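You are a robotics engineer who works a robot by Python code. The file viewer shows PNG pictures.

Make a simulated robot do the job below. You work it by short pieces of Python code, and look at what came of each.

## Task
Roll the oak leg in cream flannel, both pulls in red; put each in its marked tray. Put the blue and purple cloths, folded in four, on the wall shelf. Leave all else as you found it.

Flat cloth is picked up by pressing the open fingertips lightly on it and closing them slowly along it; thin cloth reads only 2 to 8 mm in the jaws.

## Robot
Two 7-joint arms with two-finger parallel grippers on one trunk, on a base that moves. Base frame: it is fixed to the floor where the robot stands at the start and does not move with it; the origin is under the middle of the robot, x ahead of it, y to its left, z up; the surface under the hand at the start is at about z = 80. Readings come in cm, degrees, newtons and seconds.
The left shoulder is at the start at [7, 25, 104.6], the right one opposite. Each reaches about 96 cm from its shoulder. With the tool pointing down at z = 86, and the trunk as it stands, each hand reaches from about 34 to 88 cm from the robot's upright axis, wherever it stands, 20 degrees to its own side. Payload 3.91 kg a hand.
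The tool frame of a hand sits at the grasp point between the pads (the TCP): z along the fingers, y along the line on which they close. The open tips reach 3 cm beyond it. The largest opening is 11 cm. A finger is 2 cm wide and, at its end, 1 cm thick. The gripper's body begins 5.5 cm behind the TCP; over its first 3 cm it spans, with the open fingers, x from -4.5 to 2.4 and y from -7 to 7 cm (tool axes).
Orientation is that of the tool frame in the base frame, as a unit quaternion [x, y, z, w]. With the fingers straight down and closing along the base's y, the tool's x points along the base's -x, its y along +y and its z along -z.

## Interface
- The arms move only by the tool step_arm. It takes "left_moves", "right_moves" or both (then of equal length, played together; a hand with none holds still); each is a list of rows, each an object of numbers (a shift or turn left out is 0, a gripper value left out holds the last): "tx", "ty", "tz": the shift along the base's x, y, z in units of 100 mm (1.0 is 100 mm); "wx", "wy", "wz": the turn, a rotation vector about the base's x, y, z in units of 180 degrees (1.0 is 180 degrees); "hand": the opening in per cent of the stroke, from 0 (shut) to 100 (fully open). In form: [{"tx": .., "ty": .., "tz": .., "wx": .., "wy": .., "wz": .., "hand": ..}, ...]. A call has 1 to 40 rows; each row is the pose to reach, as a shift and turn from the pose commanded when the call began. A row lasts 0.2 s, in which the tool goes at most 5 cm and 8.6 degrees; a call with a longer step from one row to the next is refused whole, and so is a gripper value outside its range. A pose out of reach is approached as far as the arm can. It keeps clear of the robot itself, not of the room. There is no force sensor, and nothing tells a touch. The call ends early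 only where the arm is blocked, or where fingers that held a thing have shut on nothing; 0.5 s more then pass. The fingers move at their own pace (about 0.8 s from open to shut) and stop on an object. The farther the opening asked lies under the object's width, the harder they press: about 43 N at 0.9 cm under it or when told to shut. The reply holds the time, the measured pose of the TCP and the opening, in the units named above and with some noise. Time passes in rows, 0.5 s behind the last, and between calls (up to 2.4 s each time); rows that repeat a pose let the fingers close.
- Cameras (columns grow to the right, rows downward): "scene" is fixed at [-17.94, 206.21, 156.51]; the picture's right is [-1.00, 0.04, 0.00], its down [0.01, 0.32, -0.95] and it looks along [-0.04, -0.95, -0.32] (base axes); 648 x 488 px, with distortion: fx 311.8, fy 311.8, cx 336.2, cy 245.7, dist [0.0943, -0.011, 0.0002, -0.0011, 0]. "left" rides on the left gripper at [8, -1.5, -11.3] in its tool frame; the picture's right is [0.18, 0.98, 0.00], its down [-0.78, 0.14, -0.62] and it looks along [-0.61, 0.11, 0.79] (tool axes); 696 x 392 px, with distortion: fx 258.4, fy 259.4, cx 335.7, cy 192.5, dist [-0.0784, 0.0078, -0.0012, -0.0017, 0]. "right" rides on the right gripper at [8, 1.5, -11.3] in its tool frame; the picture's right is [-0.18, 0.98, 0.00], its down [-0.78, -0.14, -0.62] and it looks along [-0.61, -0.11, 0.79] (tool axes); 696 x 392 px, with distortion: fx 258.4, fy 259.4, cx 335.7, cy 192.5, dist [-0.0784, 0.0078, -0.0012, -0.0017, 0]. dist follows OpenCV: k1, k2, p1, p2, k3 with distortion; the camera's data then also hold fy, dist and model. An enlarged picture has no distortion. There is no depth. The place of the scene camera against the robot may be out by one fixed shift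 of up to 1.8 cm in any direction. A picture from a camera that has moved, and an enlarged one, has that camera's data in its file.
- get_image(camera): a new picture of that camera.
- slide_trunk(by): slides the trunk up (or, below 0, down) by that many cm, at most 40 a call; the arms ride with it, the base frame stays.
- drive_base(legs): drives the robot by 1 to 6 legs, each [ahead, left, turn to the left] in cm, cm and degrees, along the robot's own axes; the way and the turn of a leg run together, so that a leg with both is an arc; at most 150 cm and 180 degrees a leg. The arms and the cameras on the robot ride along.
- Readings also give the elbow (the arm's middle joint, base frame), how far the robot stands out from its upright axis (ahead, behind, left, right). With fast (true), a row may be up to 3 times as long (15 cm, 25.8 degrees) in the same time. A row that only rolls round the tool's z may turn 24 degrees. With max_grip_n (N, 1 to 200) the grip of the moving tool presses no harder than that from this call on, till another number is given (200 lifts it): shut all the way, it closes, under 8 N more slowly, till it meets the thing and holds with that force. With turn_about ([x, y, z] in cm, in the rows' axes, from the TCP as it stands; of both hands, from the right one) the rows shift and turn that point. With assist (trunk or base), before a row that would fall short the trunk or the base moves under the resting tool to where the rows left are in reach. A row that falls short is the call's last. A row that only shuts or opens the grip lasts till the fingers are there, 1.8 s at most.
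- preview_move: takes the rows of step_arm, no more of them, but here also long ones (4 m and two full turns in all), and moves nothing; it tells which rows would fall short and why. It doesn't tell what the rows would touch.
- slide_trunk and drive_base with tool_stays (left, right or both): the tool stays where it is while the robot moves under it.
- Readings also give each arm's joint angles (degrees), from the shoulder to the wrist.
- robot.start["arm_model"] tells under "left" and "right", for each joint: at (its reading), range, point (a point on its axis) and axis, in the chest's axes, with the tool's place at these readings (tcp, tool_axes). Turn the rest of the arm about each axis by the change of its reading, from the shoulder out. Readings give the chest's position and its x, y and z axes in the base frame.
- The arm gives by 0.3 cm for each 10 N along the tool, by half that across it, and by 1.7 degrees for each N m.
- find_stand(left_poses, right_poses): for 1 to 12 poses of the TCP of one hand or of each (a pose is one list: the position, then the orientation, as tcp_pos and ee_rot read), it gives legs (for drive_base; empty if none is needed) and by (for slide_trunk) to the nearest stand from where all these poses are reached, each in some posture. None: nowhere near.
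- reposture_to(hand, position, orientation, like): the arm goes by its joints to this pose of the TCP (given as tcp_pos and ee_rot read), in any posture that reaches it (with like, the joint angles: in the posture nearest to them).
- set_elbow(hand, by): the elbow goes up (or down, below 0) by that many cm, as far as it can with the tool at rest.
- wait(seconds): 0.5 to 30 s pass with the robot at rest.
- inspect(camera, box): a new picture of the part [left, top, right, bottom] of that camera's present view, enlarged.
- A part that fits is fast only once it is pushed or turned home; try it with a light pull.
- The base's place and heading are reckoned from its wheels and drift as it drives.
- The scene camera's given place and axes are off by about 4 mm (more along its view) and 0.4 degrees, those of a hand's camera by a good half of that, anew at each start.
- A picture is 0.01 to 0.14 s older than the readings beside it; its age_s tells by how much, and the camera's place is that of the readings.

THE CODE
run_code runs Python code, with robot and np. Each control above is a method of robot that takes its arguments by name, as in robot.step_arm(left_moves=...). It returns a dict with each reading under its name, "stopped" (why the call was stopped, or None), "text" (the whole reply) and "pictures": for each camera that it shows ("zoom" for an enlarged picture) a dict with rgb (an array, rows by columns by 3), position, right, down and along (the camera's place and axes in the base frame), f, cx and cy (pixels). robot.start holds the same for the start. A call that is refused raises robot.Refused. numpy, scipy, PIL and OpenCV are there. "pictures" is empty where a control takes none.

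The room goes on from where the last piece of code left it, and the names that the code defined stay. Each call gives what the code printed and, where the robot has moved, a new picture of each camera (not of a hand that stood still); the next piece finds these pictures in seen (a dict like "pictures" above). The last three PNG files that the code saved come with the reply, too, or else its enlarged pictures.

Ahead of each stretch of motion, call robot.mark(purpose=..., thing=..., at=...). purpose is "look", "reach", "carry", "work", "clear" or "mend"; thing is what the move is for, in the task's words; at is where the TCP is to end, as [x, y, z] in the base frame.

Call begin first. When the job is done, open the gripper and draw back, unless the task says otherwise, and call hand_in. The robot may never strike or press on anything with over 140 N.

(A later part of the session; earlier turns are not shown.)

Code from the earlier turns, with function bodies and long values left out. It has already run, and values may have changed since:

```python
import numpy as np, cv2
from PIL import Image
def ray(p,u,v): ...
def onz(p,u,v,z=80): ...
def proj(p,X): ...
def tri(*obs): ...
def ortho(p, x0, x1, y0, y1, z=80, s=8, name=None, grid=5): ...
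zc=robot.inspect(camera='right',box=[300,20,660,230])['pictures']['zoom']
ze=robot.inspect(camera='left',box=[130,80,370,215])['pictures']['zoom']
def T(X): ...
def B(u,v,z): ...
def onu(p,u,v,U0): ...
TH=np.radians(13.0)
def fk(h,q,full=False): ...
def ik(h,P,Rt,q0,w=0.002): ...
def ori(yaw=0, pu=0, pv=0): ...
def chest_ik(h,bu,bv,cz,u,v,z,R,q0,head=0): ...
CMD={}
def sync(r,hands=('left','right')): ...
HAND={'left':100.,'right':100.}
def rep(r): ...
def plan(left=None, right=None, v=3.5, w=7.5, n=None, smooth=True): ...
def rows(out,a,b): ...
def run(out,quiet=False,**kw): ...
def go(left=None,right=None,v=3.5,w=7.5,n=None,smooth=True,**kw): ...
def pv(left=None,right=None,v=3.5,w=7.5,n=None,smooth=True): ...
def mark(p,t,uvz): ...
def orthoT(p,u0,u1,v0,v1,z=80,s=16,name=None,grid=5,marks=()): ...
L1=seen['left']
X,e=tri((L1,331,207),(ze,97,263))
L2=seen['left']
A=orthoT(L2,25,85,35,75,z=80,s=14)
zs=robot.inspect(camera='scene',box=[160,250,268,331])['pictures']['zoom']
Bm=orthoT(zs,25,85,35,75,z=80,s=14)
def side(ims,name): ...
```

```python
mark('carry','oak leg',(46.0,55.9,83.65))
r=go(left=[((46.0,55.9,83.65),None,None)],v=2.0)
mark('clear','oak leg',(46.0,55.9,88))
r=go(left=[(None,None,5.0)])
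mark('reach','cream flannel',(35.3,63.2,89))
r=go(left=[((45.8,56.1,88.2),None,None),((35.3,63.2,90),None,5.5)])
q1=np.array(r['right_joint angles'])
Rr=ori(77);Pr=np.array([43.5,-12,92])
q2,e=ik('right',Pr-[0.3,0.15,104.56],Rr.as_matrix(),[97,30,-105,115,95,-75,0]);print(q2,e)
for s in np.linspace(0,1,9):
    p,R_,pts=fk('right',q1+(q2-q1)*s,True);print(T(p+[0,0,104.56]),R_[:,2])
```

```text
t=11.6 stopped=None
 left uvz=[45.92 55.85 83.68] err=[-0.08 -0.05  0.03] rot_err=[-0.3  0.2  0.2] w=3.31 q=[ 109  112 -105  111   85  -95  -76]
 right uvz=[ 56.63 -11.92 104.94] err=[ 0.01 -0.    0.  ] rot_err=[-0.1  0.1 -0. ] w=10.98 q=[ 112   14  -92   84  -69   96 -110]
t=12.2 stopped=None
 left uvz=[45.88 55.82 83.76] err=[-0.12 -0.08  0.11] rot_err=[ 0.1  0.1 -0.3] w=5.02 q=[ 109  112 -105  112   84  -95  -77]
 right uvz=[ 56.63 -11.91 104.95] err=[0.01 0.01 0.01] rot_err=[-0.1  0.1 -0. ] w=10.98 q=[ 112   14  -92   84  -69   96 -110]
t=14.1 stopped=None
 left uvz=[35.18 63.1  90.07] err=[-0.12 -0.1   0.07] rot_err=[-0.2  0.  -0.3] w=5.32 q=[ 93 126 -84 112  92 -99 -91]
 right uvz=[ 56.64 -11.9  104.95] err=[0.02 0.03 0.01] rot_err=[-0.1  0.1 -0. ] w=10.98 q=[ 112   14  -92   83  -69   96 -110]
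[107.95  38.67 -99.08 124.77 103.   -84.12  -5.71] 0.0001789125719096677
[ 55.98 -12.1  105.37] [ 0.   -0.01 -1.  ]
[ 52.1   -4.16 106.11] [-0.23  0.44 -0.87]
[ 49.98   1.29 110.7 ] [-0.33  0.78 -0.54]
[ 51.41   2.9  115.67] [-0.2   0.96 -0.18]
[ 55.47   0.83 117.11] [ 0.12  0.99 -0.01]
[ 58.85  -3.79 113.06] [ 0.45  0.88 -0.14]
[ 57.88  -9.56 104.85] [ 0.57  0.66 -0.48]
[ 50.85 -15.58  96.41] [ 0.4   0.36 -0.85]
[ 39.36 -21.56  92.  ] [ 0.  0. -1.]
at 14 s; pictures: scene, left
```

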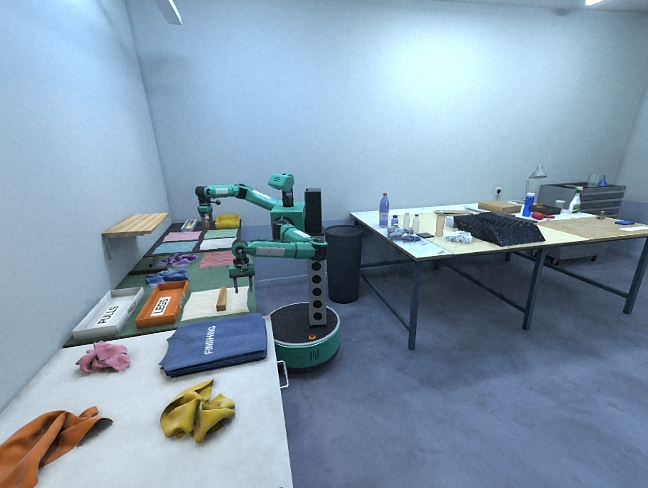

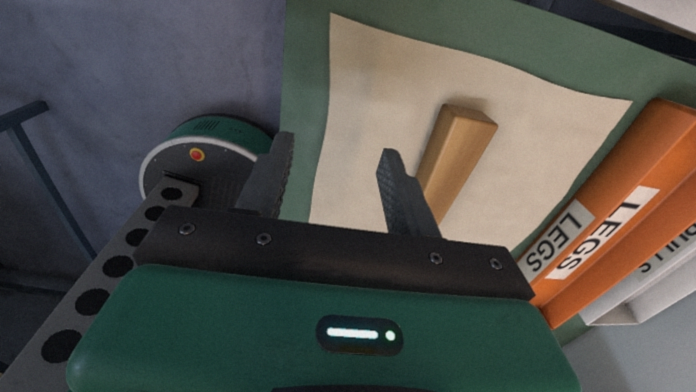

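```python
L3=seen['left']
mark('reach','cream flannel',(35.3,48.2,90))
r=robot.reposture_to(hand='right',position=[43.5,-12,92],orientation=[float(x) for x in Rr.as_quat()],like=[97,30,-105,115,95,-75,0])
sync(r,['right']);rep(r)
def legto(r,u,v,head=0):
    x,y,hd=r['robot x, y, heading'];t=np.radians(np.degrees(TH)+head-hd);d=B(u,v,0)[:2]-[x,y]
    c,s=np.cos(np.radians(hd)),np.sin(np.radians(hd));d=np.array([c*d[0]+s*d[1],-s*d[0]+c*d[1]])
    if abs(t)>1e-4:
        M=np.array([[np.sin(t),-(1-np.cos(t))],[1-np.cos(t),np.sin(t)]])/t;d=np.linalg.solve(M,d)
    return [float(d[0]),float(d[1]),float(np.degrees(t))]
lg=legto(r,-8,55.7);print(lg)
r=robot.drive_base(legs=[lg],tool_stays='left')
print(r['text']);sync(r);rep(r);print(T(list(r['robot x, y, heading'][:2])+[0]))
```

```text
t=19.5 stopped=None
 left uvz=[35.13 63.11 90.09] err=[-0.17 -0.09  0.09] rot_err=[-0.1  0.1 -0.2] w=5.32 q=[ 93 126 -84 112  92 -99 -91]
 right uvz=[ 39.68 -21.48  92.01] err=[0. 0. 0.] rot_err=[0. 0. 0.] w=10.98 q=[107  39 -97 125 102 -85  -5]
[-14.485966214502382, 54.25734920547672, 13.1]
time_s: 31.2
left_tcp_pos: [20.14, 69.41, 90.07]
left_ee_rot: [0.625, 0.78, -0.002, 0.0]
left_grip_width: 5.32
left_joint angles: [93.1, 32.0, -85.3, 123.0, 95.6, -93.8, 1.0]
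left_elbow: [10.4, 105.1, 106.6]
right_tcp_pos: [24.59, 50.26, 92.01]
right_ee_rot: [0.782, -0.624, -0.001, 0.0]
right_grip_width: 10.98
right_joint angles: [106.9, 39.1, -97.1, 125.5, 102.6, -85.3, -4.9]
right_elbow: [27.31, 13.3, 113.71]
trunk travel left (down, up): [-48.0, 46.0]
robot x, y, heading: [-20.55, 52.02, 12.6]
stands out: [51.0, 29.0, 51.0, 56.0]
chest position: [-20.14, 52.46, 104.49]
chest axes: [[0.975, 0.2222, -0.0038], [-0.2222, 0.975, -0.0004], [0.0036, 0.0012, 1.0]]
t=31.2 stopped=None
 left uvz=[35.24 63.1  90.07] err=[0. 0. 0.] rot_err=[0. 0. 0.] w=5.32 q=[ 93  32 -85 123  96 -94   1]
 right uvz=[35.27 43.44 92.01] err=[0. 0. 0.] rot_err=[0. 0. 0.] w=10.98 q=[107  39 -97 126 103 -85  -5]
[-8.32 55.31  0.  ]
at 31 s; pictures: scene, right
```

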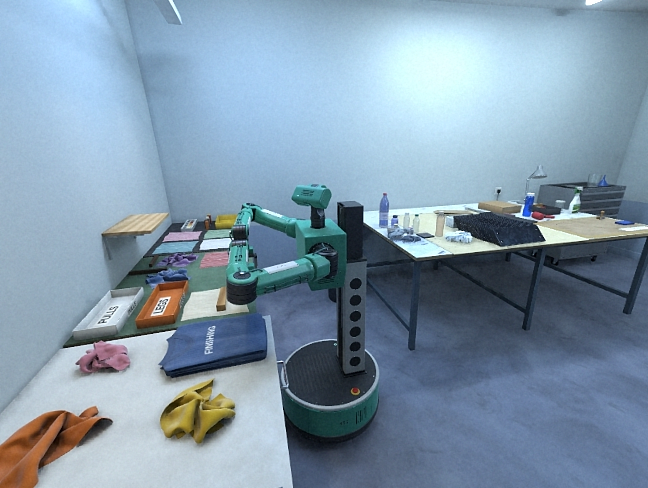

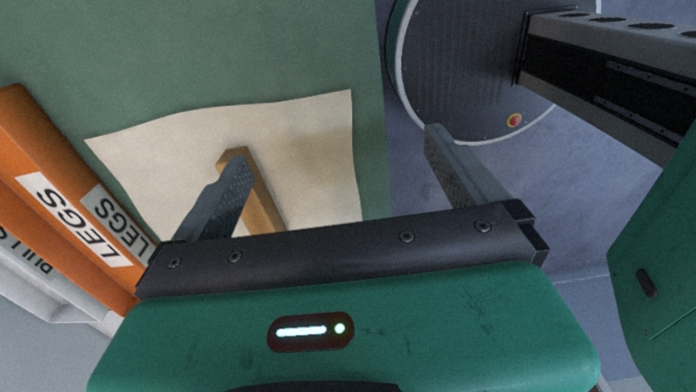

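```python
def pic(c): return robot.get_image(camera=c)['pictures'][c]
L4=pic('left');R4=pic('right')
side([orthoT(L4,25,70,35,75,z=80.2,s=14),orthoT(R4,25,70,35,75,z=80.2,s=14)],'a.png')
side([orthoT(L3,25,70,35,75,z=80.2,s=14),orthoT(L4,25,70,35,75,z=83.2,s=14)],'b.png')
```

```text
at 31 s; pictures: a.png, b.png
```

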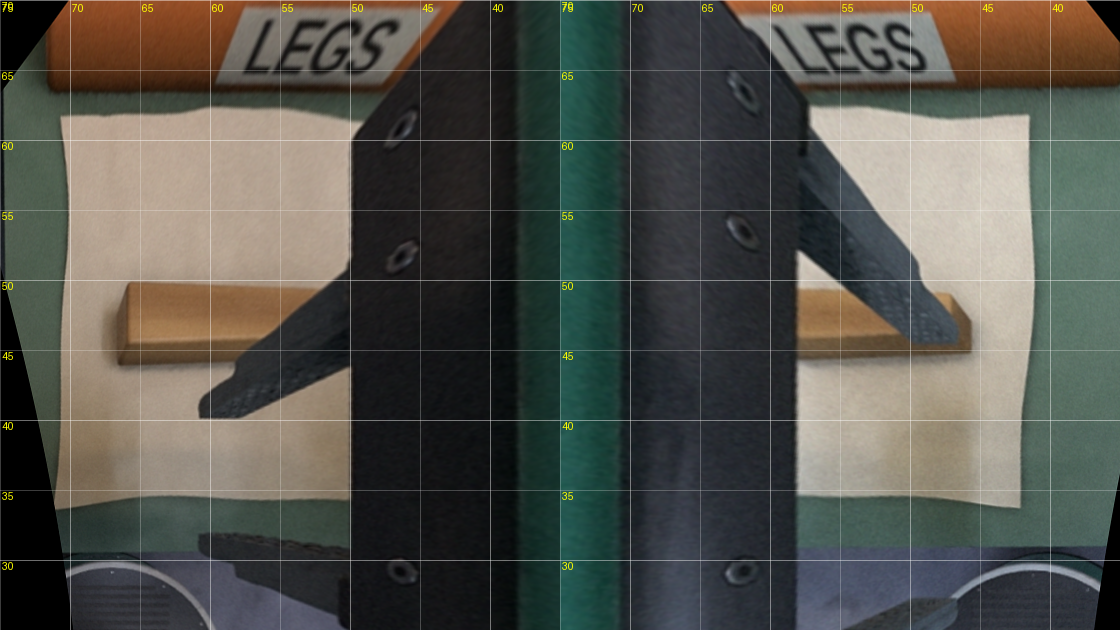

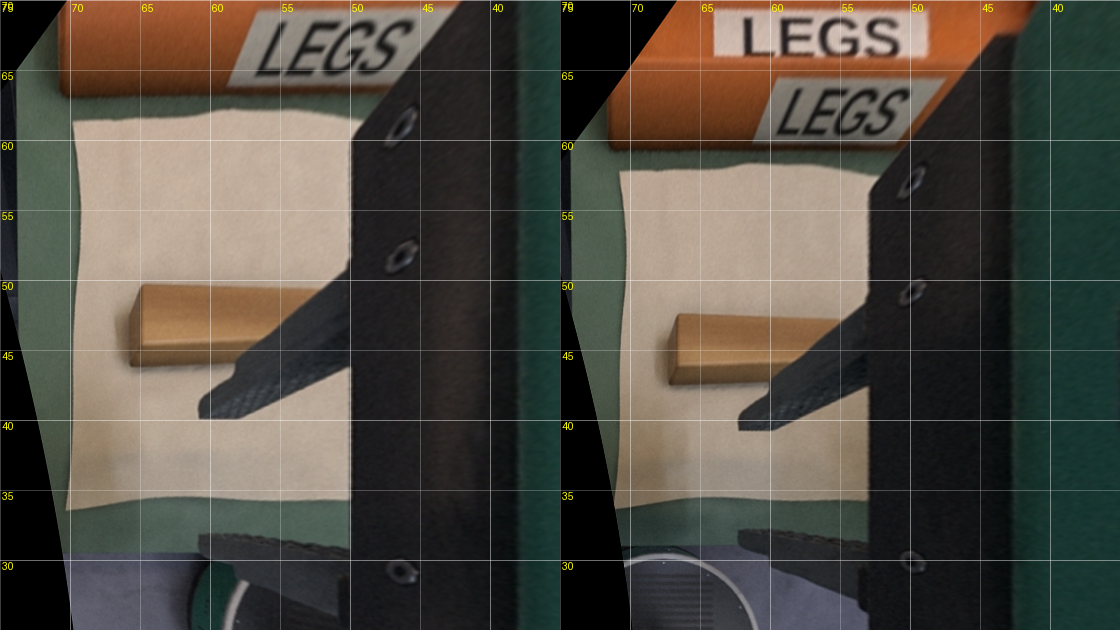

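```python
mark('reach','cream flannel',(36.2,63.8,83))
r=go(left=[((36.2,63.8,85.5),ori(-90),3.8),((36.2,63.8,83.05),None,None)],right=[((36.2,48.8,85.5),ori(90),3.8),((36.2,48.8,83.05),None,None)],v=[2.5,1.0])
def zoom2(name='a.png',box=(200,40,480,240)):
    ims=[]
    for c in('left','right'):
        z=robot.inspect(camera=c,box=list(box))['pictures']['zoom'];ims.append(Image.fromarray(z['rgb']))
    side(ims,name)
zoom2()
```

```text
t=33.1 stopped=None
 left uvz=[36.2  63.82 83.02] err=[ 0.    0.02 -0.03] rot_err=[-0.1  0.1 -0.1] w=3.80 q=[ 87  33 -90 122  86 -90  -1]
 right uvz=[36.14 48.78 83.06] err=[-0.06 -0.02  0.01] rot_err=[-0.2 -0.3 -0.1] w=3.80 q=[  99   30 -103  121   92  -79    1]
at 33 s; pictures: scene, right, left, a.png
```

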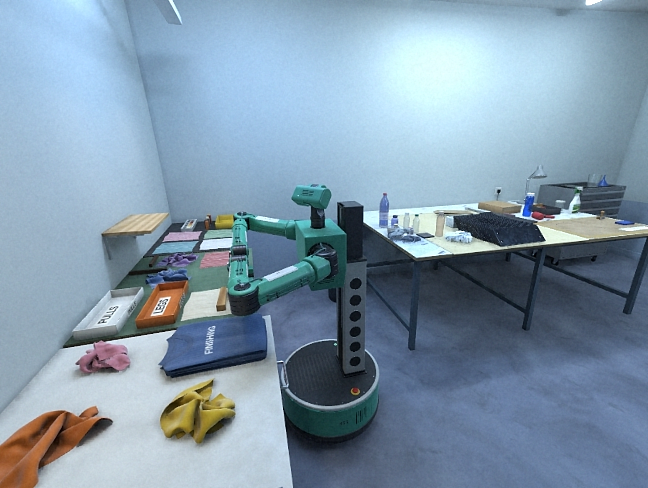

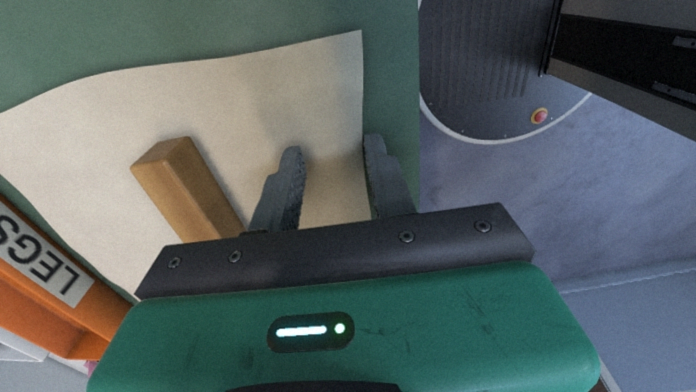

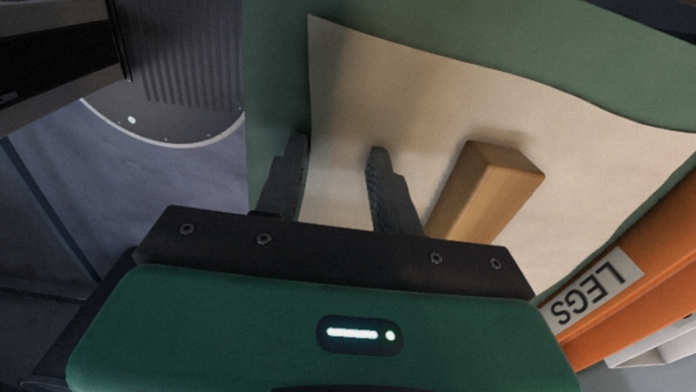

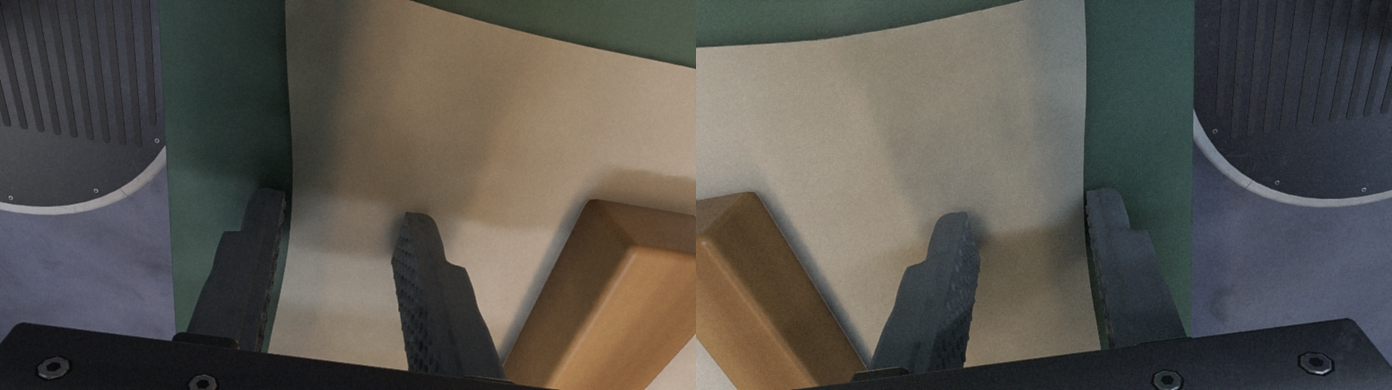

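```python
r=go(left=[((36.2,63.8,82.75),None,None)],right=[((36.2,48.8,82.75),None,None)])
zoom2(box=(260,100,440,200))
```

```text
t=33.7 stopped=None
 left uvz=[36.24 63.73 82.86] err=[ 0.04 -0.07  0.11] rot_err=[-0.1 -0.1 -0.1] w=3.80 q=[ 86  33 -90 122  86 -90  -1]
 right uvz=[36.21 48.83 82.77] err=[0.01 0.03 0.02] rot_err=[-0.2 -0.3 -0.2] w=3.80 q=[  98   29 -103  121   91  -79    1]
at 34 s; pictures: scene, right, a.png
```

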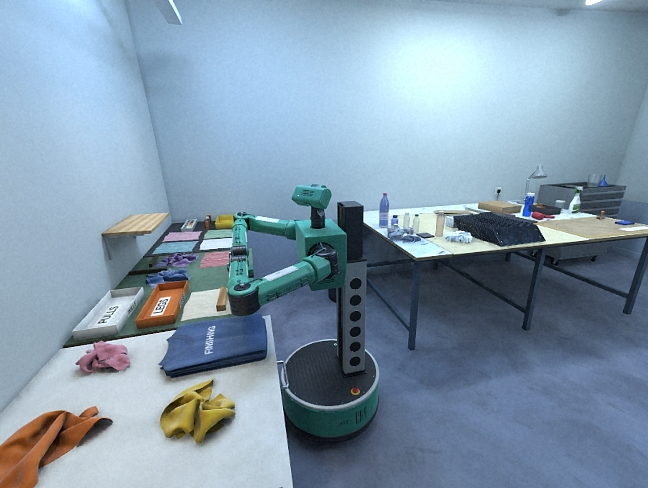

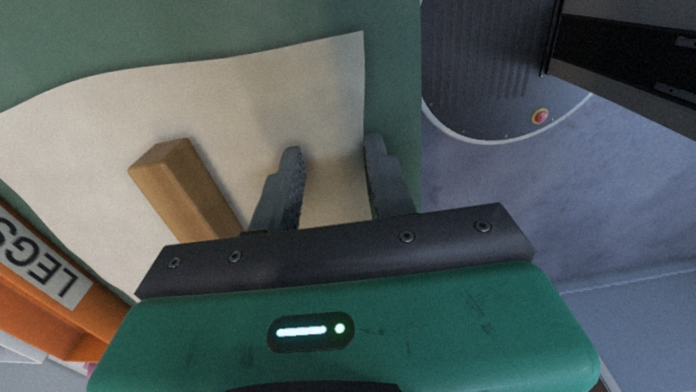

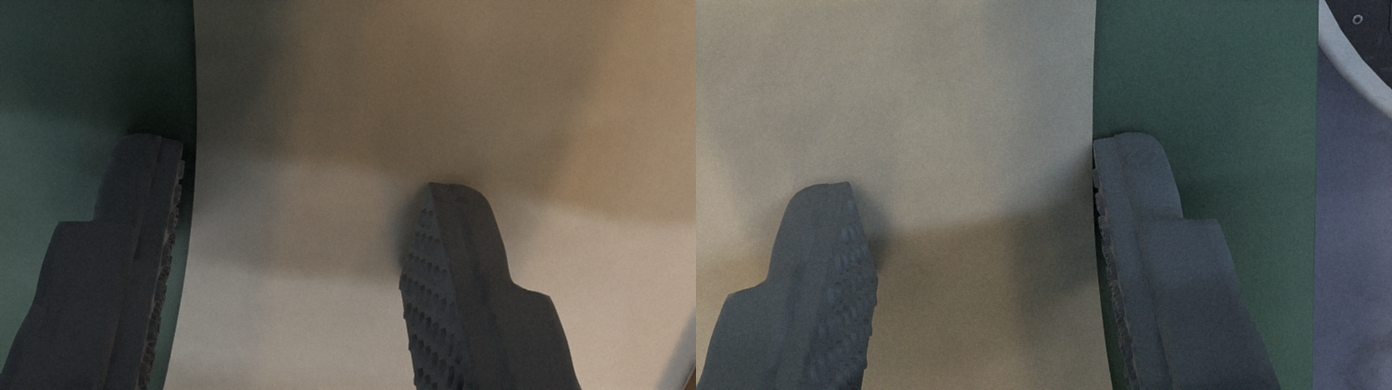

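```python
r=go(right=[((36.15,48.8,82.5),None,None)])
```

```text
t=34.0 stopped=None
 left uvz=[36.23 63.73 82.86] err=[ 0.03 -0.07  0.11] rot_err=[-0.1 -0.1 -0.1] w=3.80 q=[ 86  33 -90 122  86 -90  -1]
 right uvz=[36.21 48.81 82.76] err=[0.06 0.01 0.26] rot_err=[-0.2 -0.3 -0.2] w=3.76 q=[  98   29 -103  121   91  -79    1]
at 34 s; pictures: scene
```

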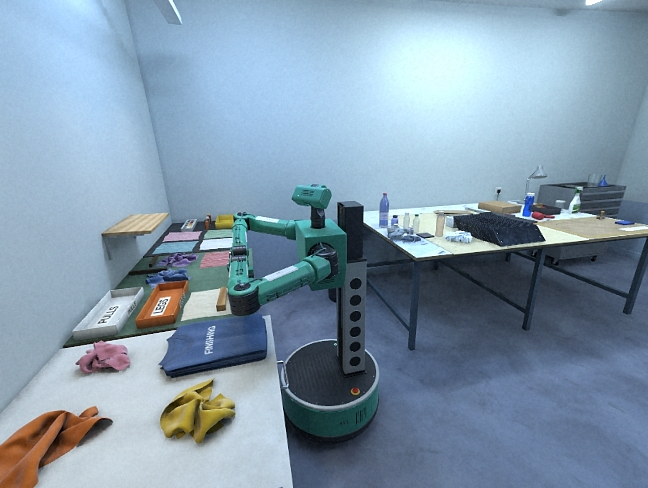

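```python
mark('work','cream flannel',(37.8,63.8,82.8))
r=go(left=[((37.8,63.8,82.75),None,0),(None,None,0)],right=[((37.8,48.8,82.62),None,0),(None,None,0)],n=[8,2],smooth=False,max_grip_n=20)
zoom2()
```

```text
t=36.6 stopped=None
 left uvz=[37.81 63.76 82.87] err=[ 0.01 -0.04  0.12] rot_err=[ 0.1 -0.1 -0.1] w=0.23 q=[ 86  33 -90 120  86 -90  -3]
 right uvz=[37.77 48.81 82.75] err=[-0.03  0.01  0.13] rot_err=[-0.1 -0.1 -0. ] w=0.19 q=[  98   29 -103  119   92  -79   -2]
at 37 s; pictures: scene, right, left, a.png
```

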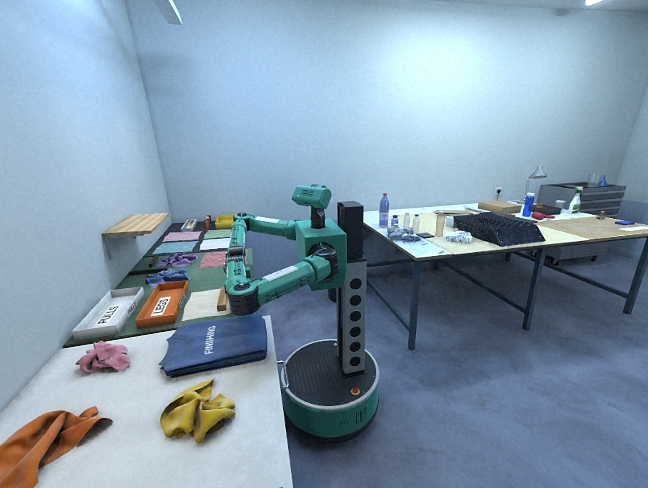

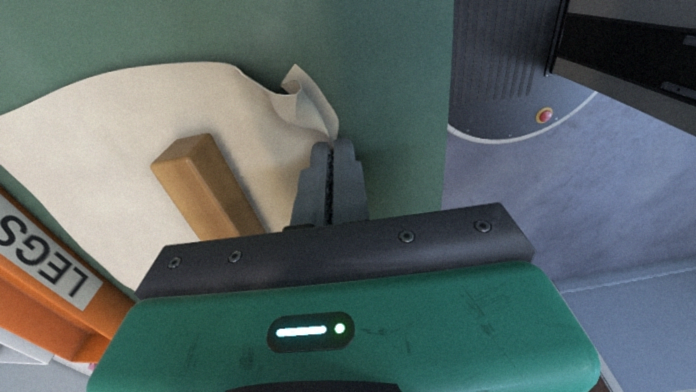

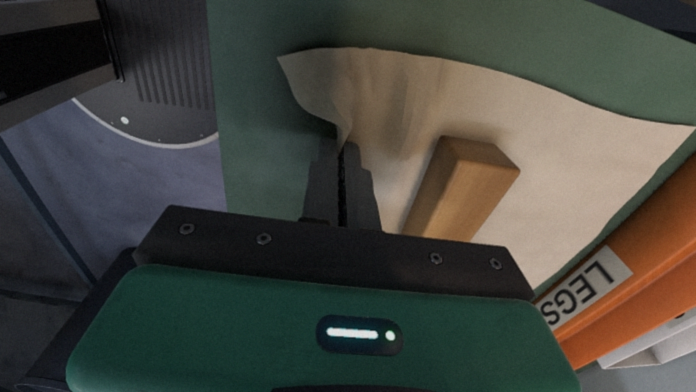

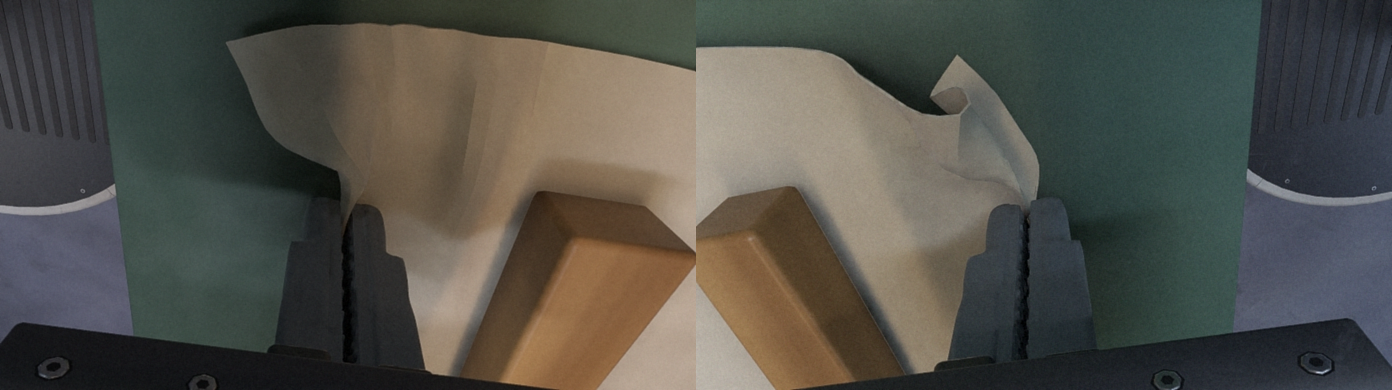

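```python
def tip(u,v,z,R,g=None):
    # waypoint given by the fingertip's place (z as told: table touch is about 79.8)
    return (tuple(T(B(u,v,z)-3*R.apply([0,0,1]))),R,g)
def both(path,vl,vr,yl=-90,yr=90,dzr=-0.1,dur=0):
    return dict(left=[tip(u,vl,z,ori(yl,p),g) for u,z,p,g in path],right=[tip(u+dur,vr,z+dzr,ori(yr,p),g) for u,z,p,g in path])
mark('work','cream flannel',(45,63.8,88.7))
r=go(**both([(38.8,82.8,-4,None),(41.2,85.0,-10,None),(44.3,85.9,-16,None)],63.8,48.8),v=1.5)
```

```text
t=39.6 stopped=None
 left uvz=[45.21 63.81 88.73] err=[ 0.09  0.01 -0.05] rot_err=[-0.2 -0.3 -0. ] w=0.23 q=[ 90  28 -86  98 105 -99 -19]
 right uvz=[45.12 48.83 88.61] err=[-0.01  0.03 -0.07] rot_err=[ 0.2 -0.2 -0.2] w=0.19 q=[ 99  26 -98  97 112 -90 -21]
at 40 s; pictures: scene, right, left
```

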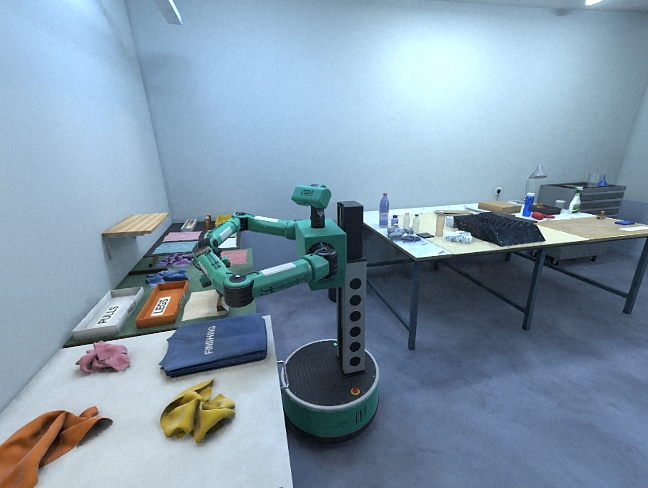

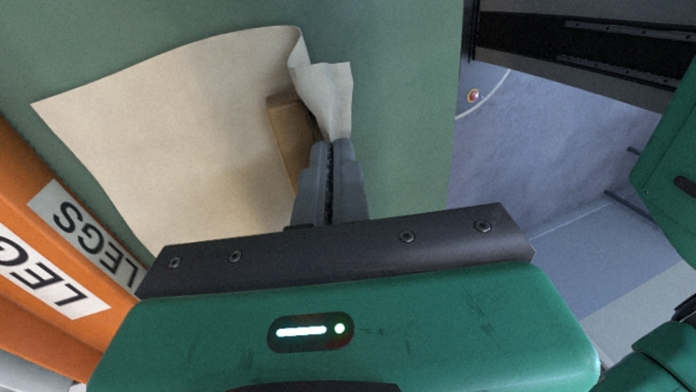

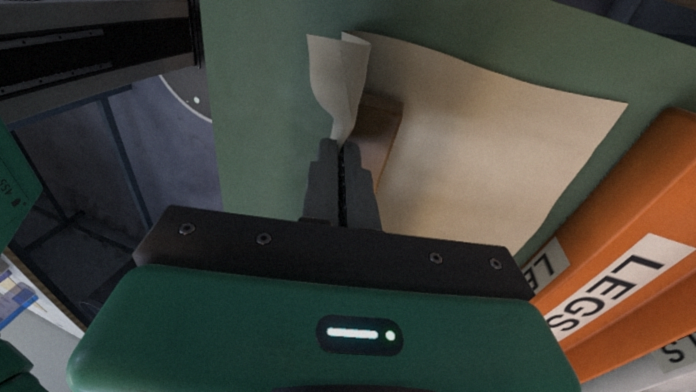

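```python
zoom2(box=(230,10,450,200))
zs=robot.inspect(camera='scene',box=[175,265,265,332])['pictures']['zoom'];Image.fromarray(zs['rgb']).save('b.png')
```

```text
at 40 s; pictures: a.png, b.png
```

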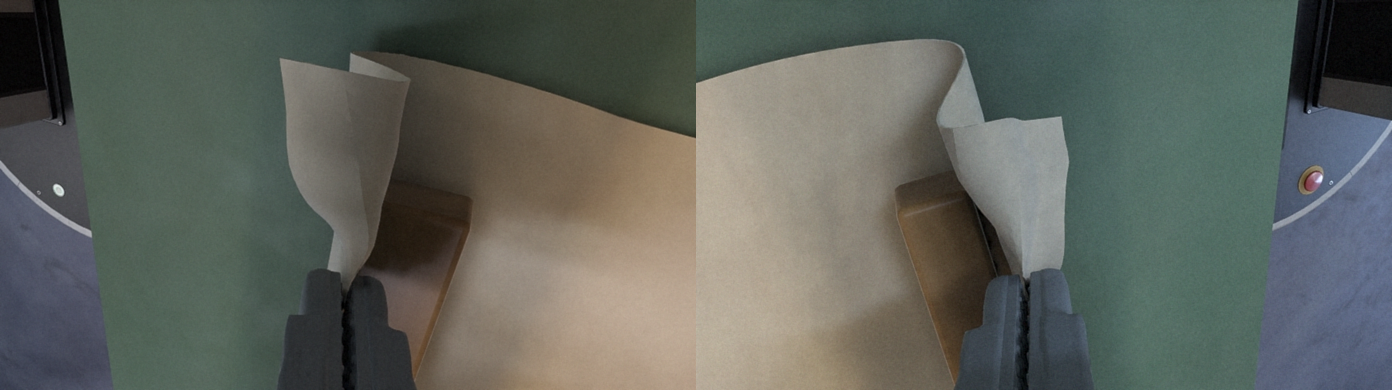

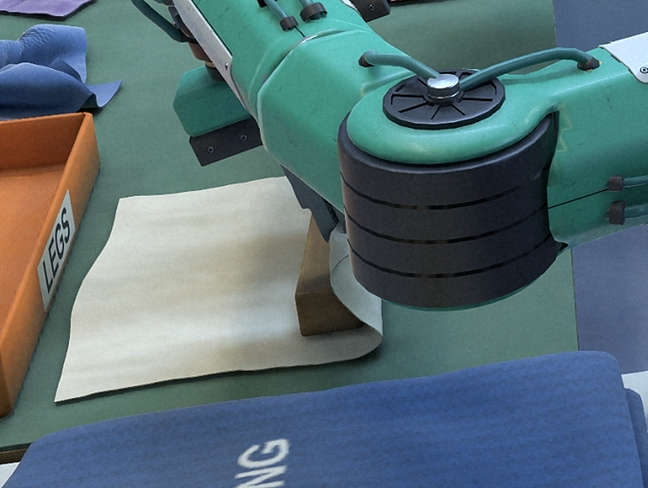

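```python
mark('work','cream flannel',(51.8,63.8,85.5))
r=go(**both([(48.0,85.0,-24,None),(50.3,83.0,-30,None)],63.8,48.8),v=1.3)
def zs_(box,name='b.png'):
    z=robot.inspect(camera='scene',box=list(box))['pictures']['zoom'];Image.fromarray(z['rgb']).save(name);return z
zoom2(box=(230,10,450,200));zs=zs_((175,265,265,332))
```

```text
t=41.6 stopped=None
 left uvz=[51.86 63.8  85.62] err=[ 0.06 -0.    0.02] rot_err=[-0.1 -0.4  0.1] w=0.23 q=[  89   20  -92   73  114 -105  -34]
 right uvz=[51.77 48.78 85.52] err=[-0.03 -0.02  0.02] rot_err=[ 0.2 -0.3 -0.3] w=0.19 q=[  93   18  -98   72  119 -101  -35]
at 42 s; pictures: scene, right, left, a.png, b.png
```

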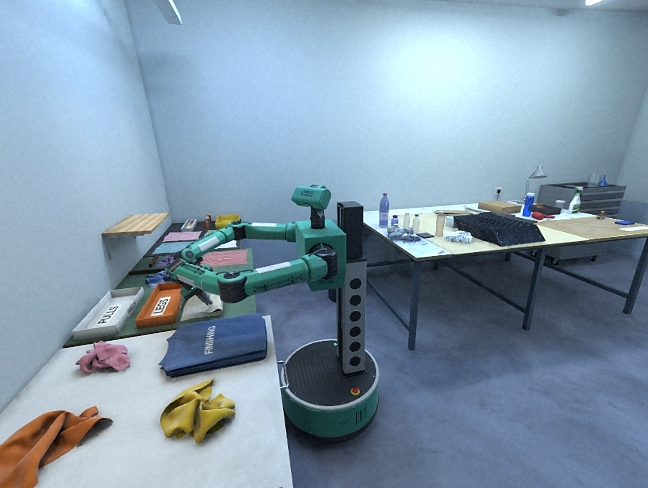

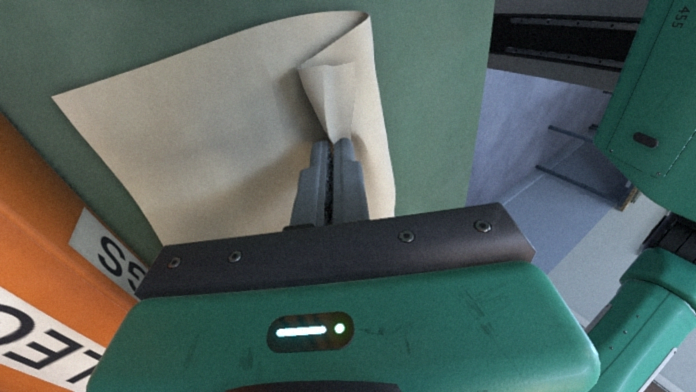

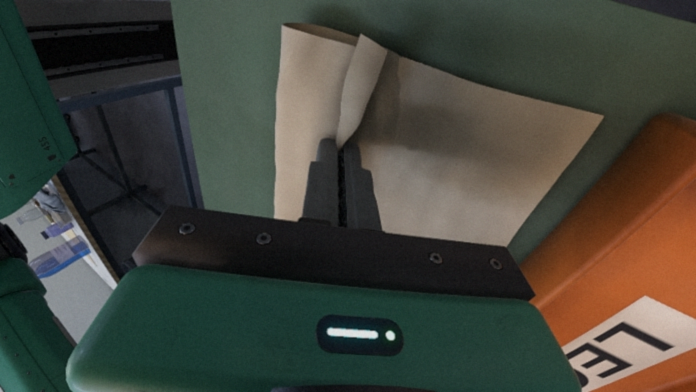

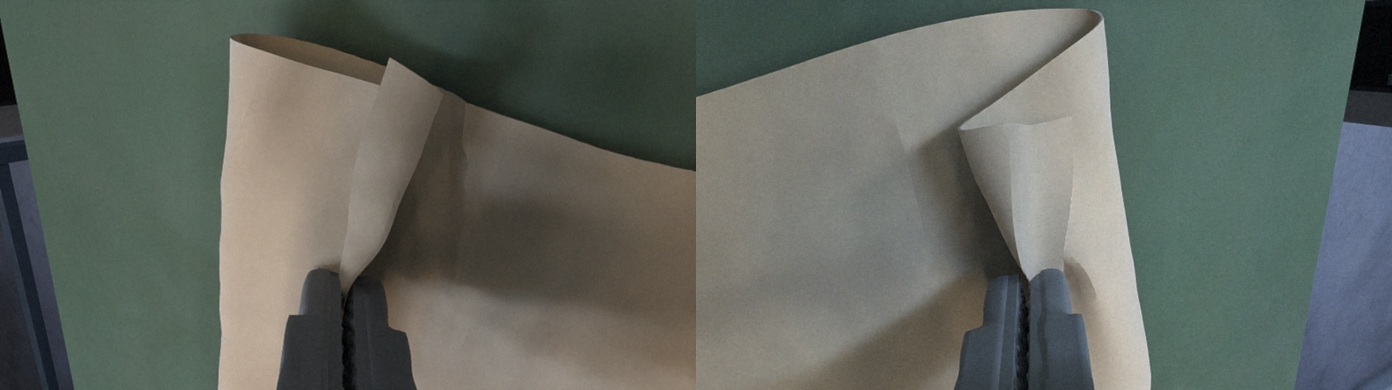

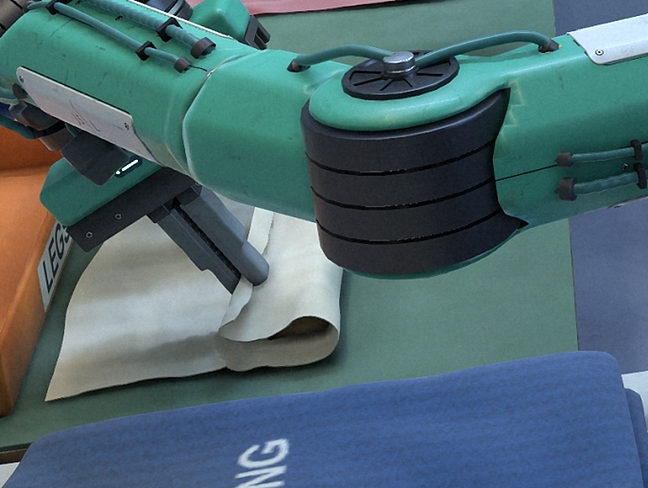

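```python
L5=seen['left'];R5=seen['right']
side([orthoT(L5,38,68,55,75,z=80.2,s=20),orthoT(R5,38,68,38,58,z=80.2,s=20),orthoT(L5,38,68,55,75,z=83.3,s=20),orthoT(R5,38,68,38,58,z=83.3,s=20)],'a.png')
```

```text
at 42 s; pictures: a.png
```

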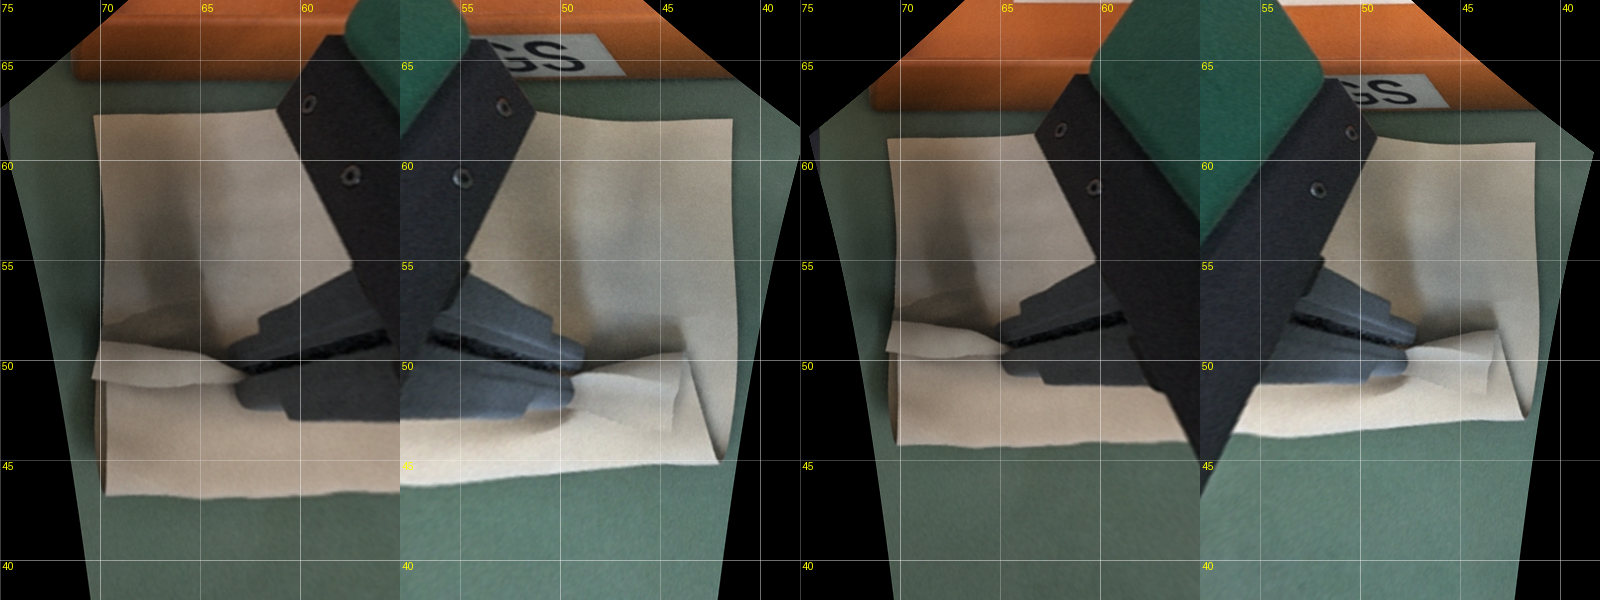

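```python
mark('work','cream flannel',(54,63.8,84))
r=go(**both([(52.6,82.7,-26,None),(53.0,81.2,-22,None)],63.8,48.8),v=0.9)
zoom2(box=(230,10,450,200));zs=zs_((175,265,265,332))
```

```text
t=43.4 stopped=None
 left uvz=[54.22 63.8  83.85] err=[ 0.1  -0.   -0.13] rot_err=[-0.1 -0.  -0.1] w=0.23 q=[  89   20  -92   73  107 -100  -36]
 right uvz=[54.15 48.78 83.8 ] err=[ 0.03 -0.02 -0.08] rot_err=[ 0.2 -0.2  0. ] w=0.19 q=[  94   18 -100   72  113  -95  -37]
at 43 s; pictures: scene, right, left, a.png, b.png
```

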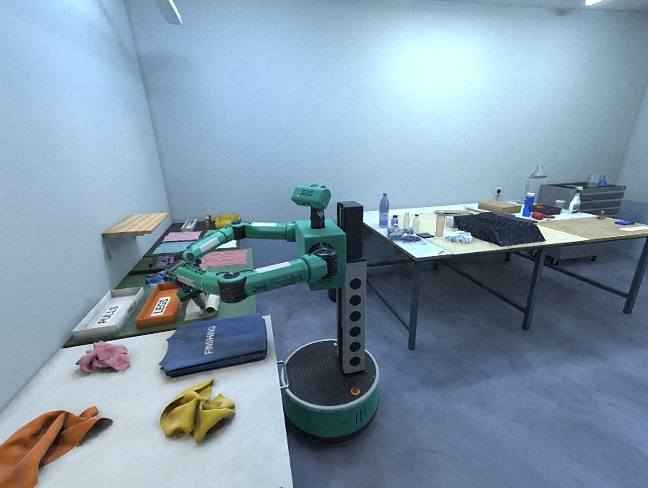

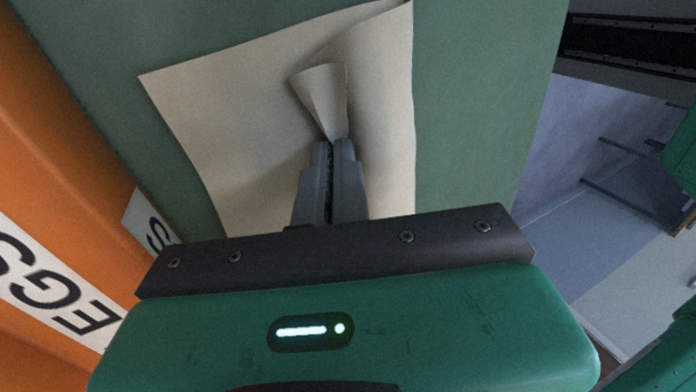

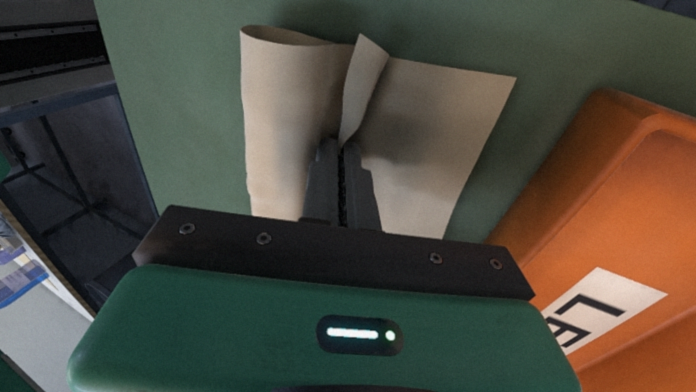

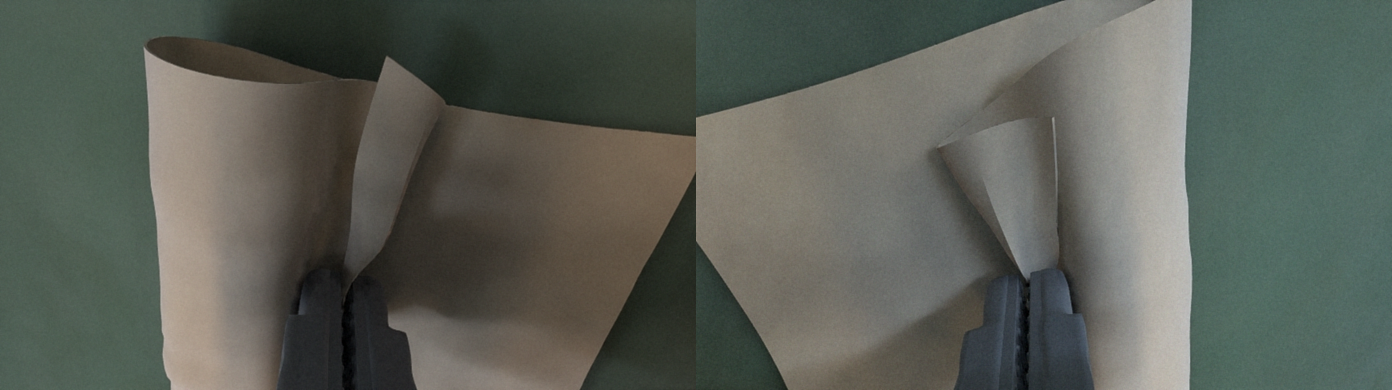

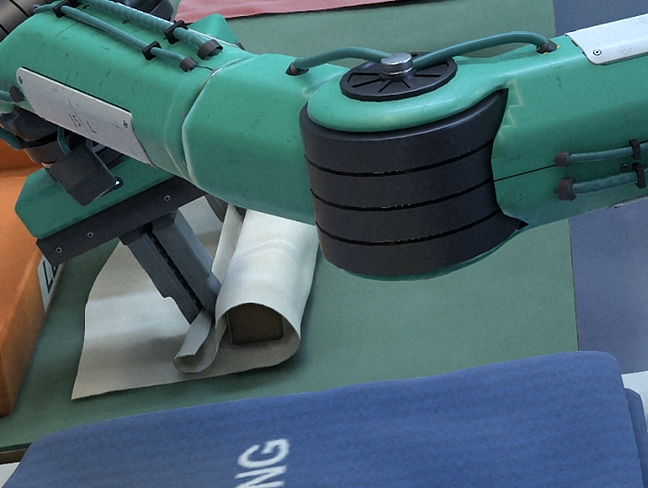

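```python
print(T(onz(zs,232,344,80.3)),T(onz(zs,283,338,80.3)),T(onz(zs,72,398,80.2)))
mark('clear','cream flannel',(52,63.8,89.5))
r=go(**both([(54.2,81.0,-22,2.6),(54.8,84.5,-15,2.6),(50.5,86.5,0,0.0)],63.8,48.8),v=[0.5,1.6,1.6])
zoom2(box=(200,10,480,200));zs=zs_((175,265,265,332))
```

```text
[52.4  64.98 80.3 ] [49.31 65.05 80.3 ] [61.22 69.01 80.2 ]
t=45.9 stopped=None
 left uvz=[50.57 63.86 89.44] err=[ 0.07  0.06 -0.06] rot_err=[-0.  -0.2 -0. ] w=0.00 q=[ 96  28 -91  97  95 -90 -21]
 right uvz=[50.42 48.81 89.34] err=[-0.08  0.01 -0.06] rot_err=[ 0.  -0.4 -0. ] w=0.00 q=[ 102   26 -100   96  100  -84  -21]
at 46 s; pictures: scene, right, left, a.png, b.png
```

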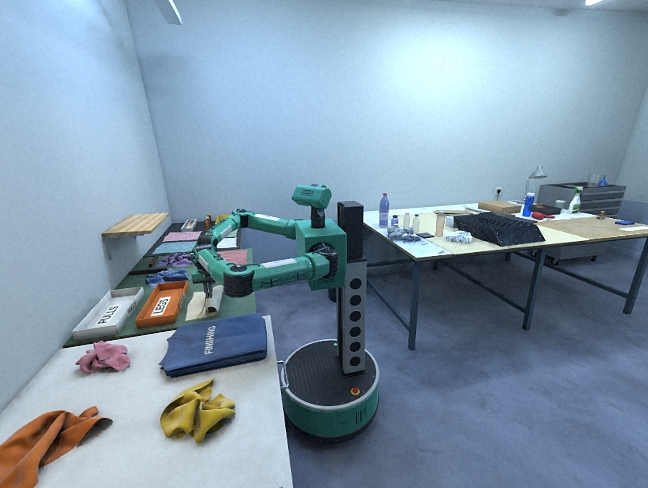

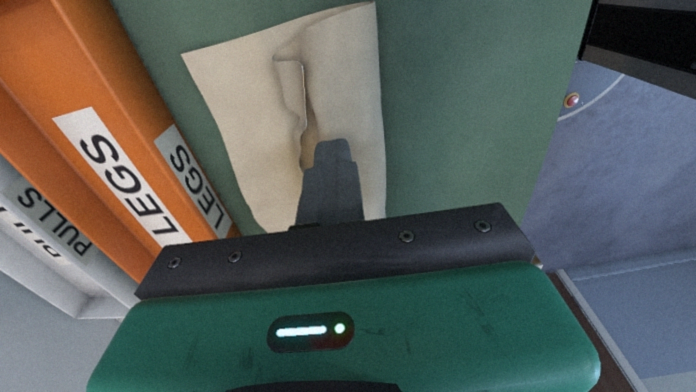

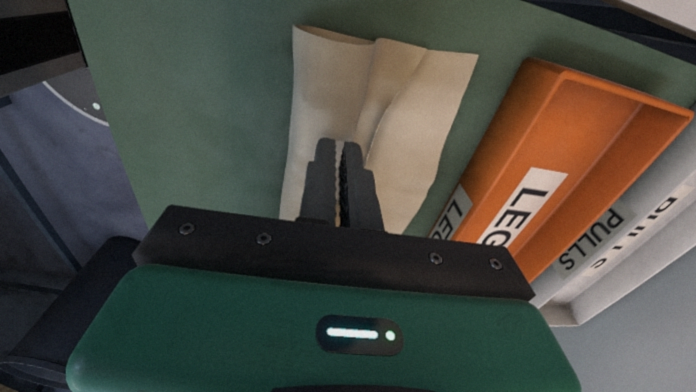

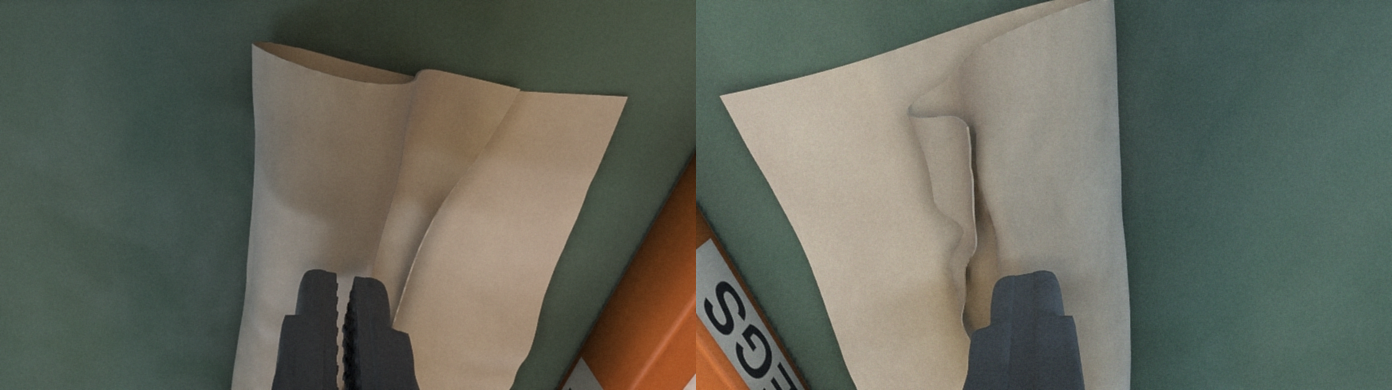

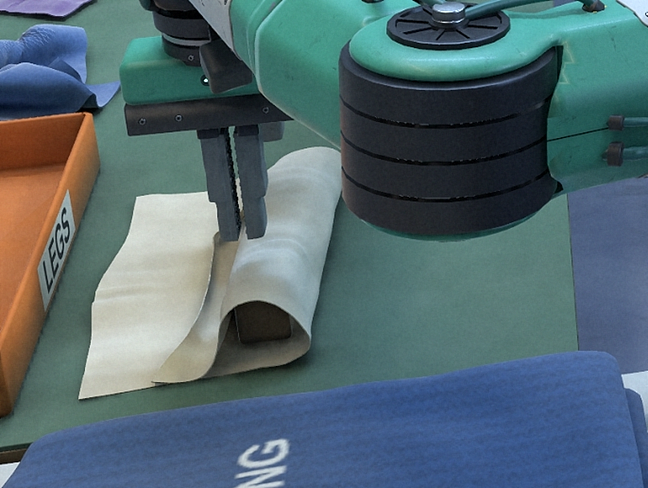

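```python
L6=pic('left');R6=pic('right')
side([orthoT(L6,38,68,55,75,z=80.4,s=20),orthoT(R6,38,68,38,58,z=80.4,s=20),orthoT(L6,38,68,55,75,z=83.3,s=20),orthoT(R6,38,68,38,58,z=83.3,s=20)],'a.png')
zs=zs_((185,283,239,323))
print(CMD,HAND)
```

```text
{'left': [array([34.85, 73.52, 89.5 ]), Rotation.from_matrix(array([[-0.22,  0.97,  0.  ],
                            [ 0.97,  0.22,  0.  ],
                            [-0.  ,  0.  , -1.  ]]))], 'right': [array([38.23, 58.91, 89.4 ]), Rotation.from_matrix(array([[ 0.22, -0.97,  0.  ],
                            [-0.97, -0.22,  0.  ],
                            [ 0.  , -0.  , -1.  ]]))]} {'left': 0.0, 'right': 0.0}
at 46 s; pictures: a.png, b.png
```

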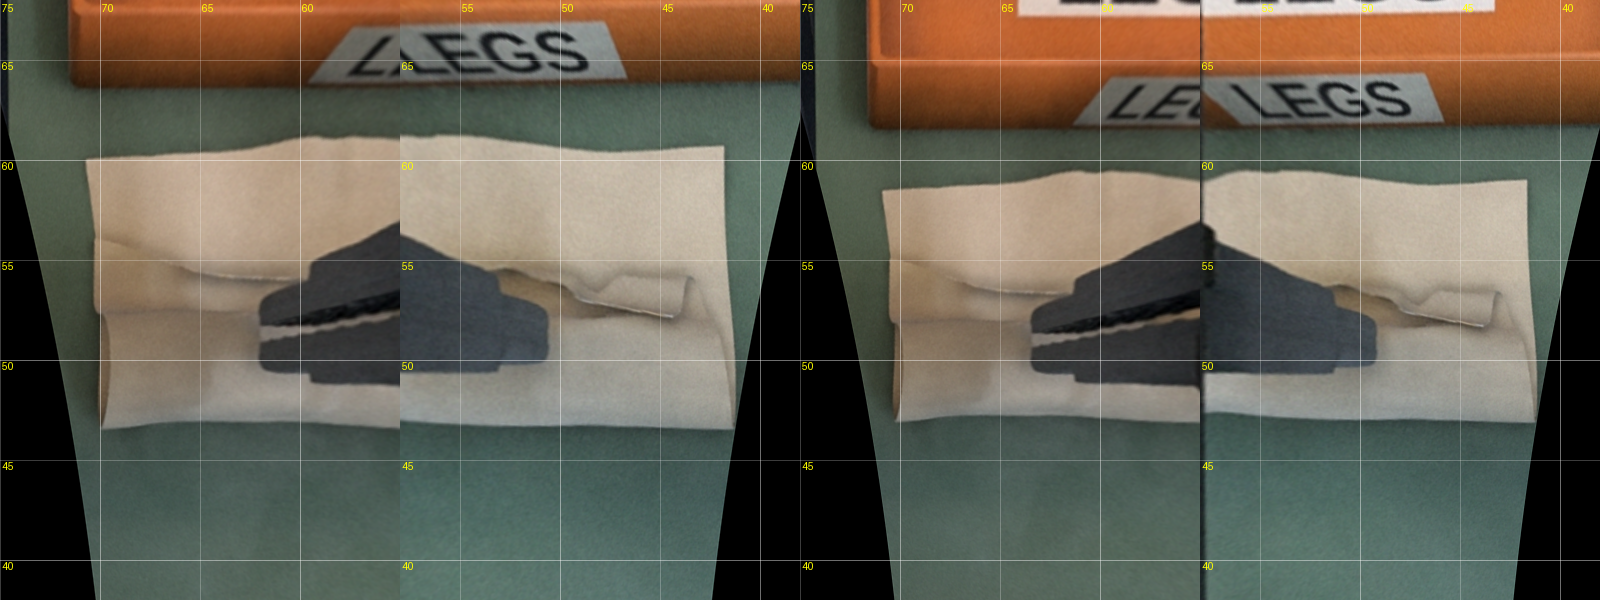

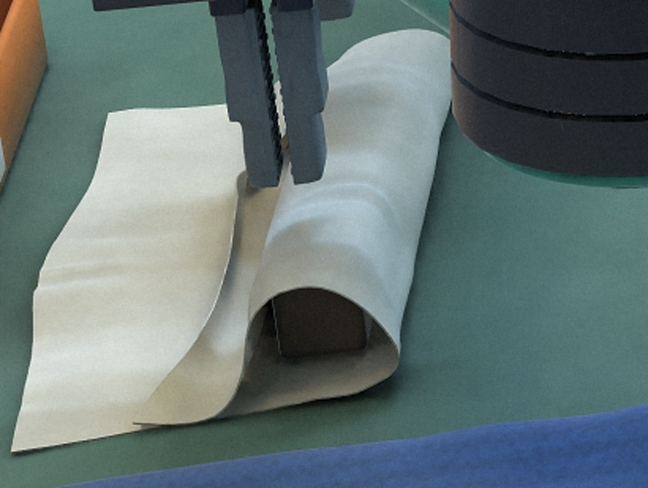

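```python
mark('work','oak leg in cream flannel',(51.3,63.8,85.8))
r=go(left=[tip(51.3,63.8,82.75,ori(-90))],right=[tip(51.0,48.8,82.65,ori(90))],v=1.2)
zs=zs_((185,283,239,323))
```

```text
t=47.9 stopped=None
 left uvz=[51.25 63.79 86.77] err=[-0.05 -0.01  1.02] rot_err=[ 0.4  0.3 -0. ] w=0.00 q=[ 93  28 -92  95  93 -89 -22]
 right uvz=[50.97 48.87 85.63] err=[-0.03  0.07 -0.02] rot_err=[ 0.2 -0.1  0.1] w=0.00 q=[  99   25 -102   95   98  -81  -22]
at 48 s; pictures: scene, right, left, b.png
```

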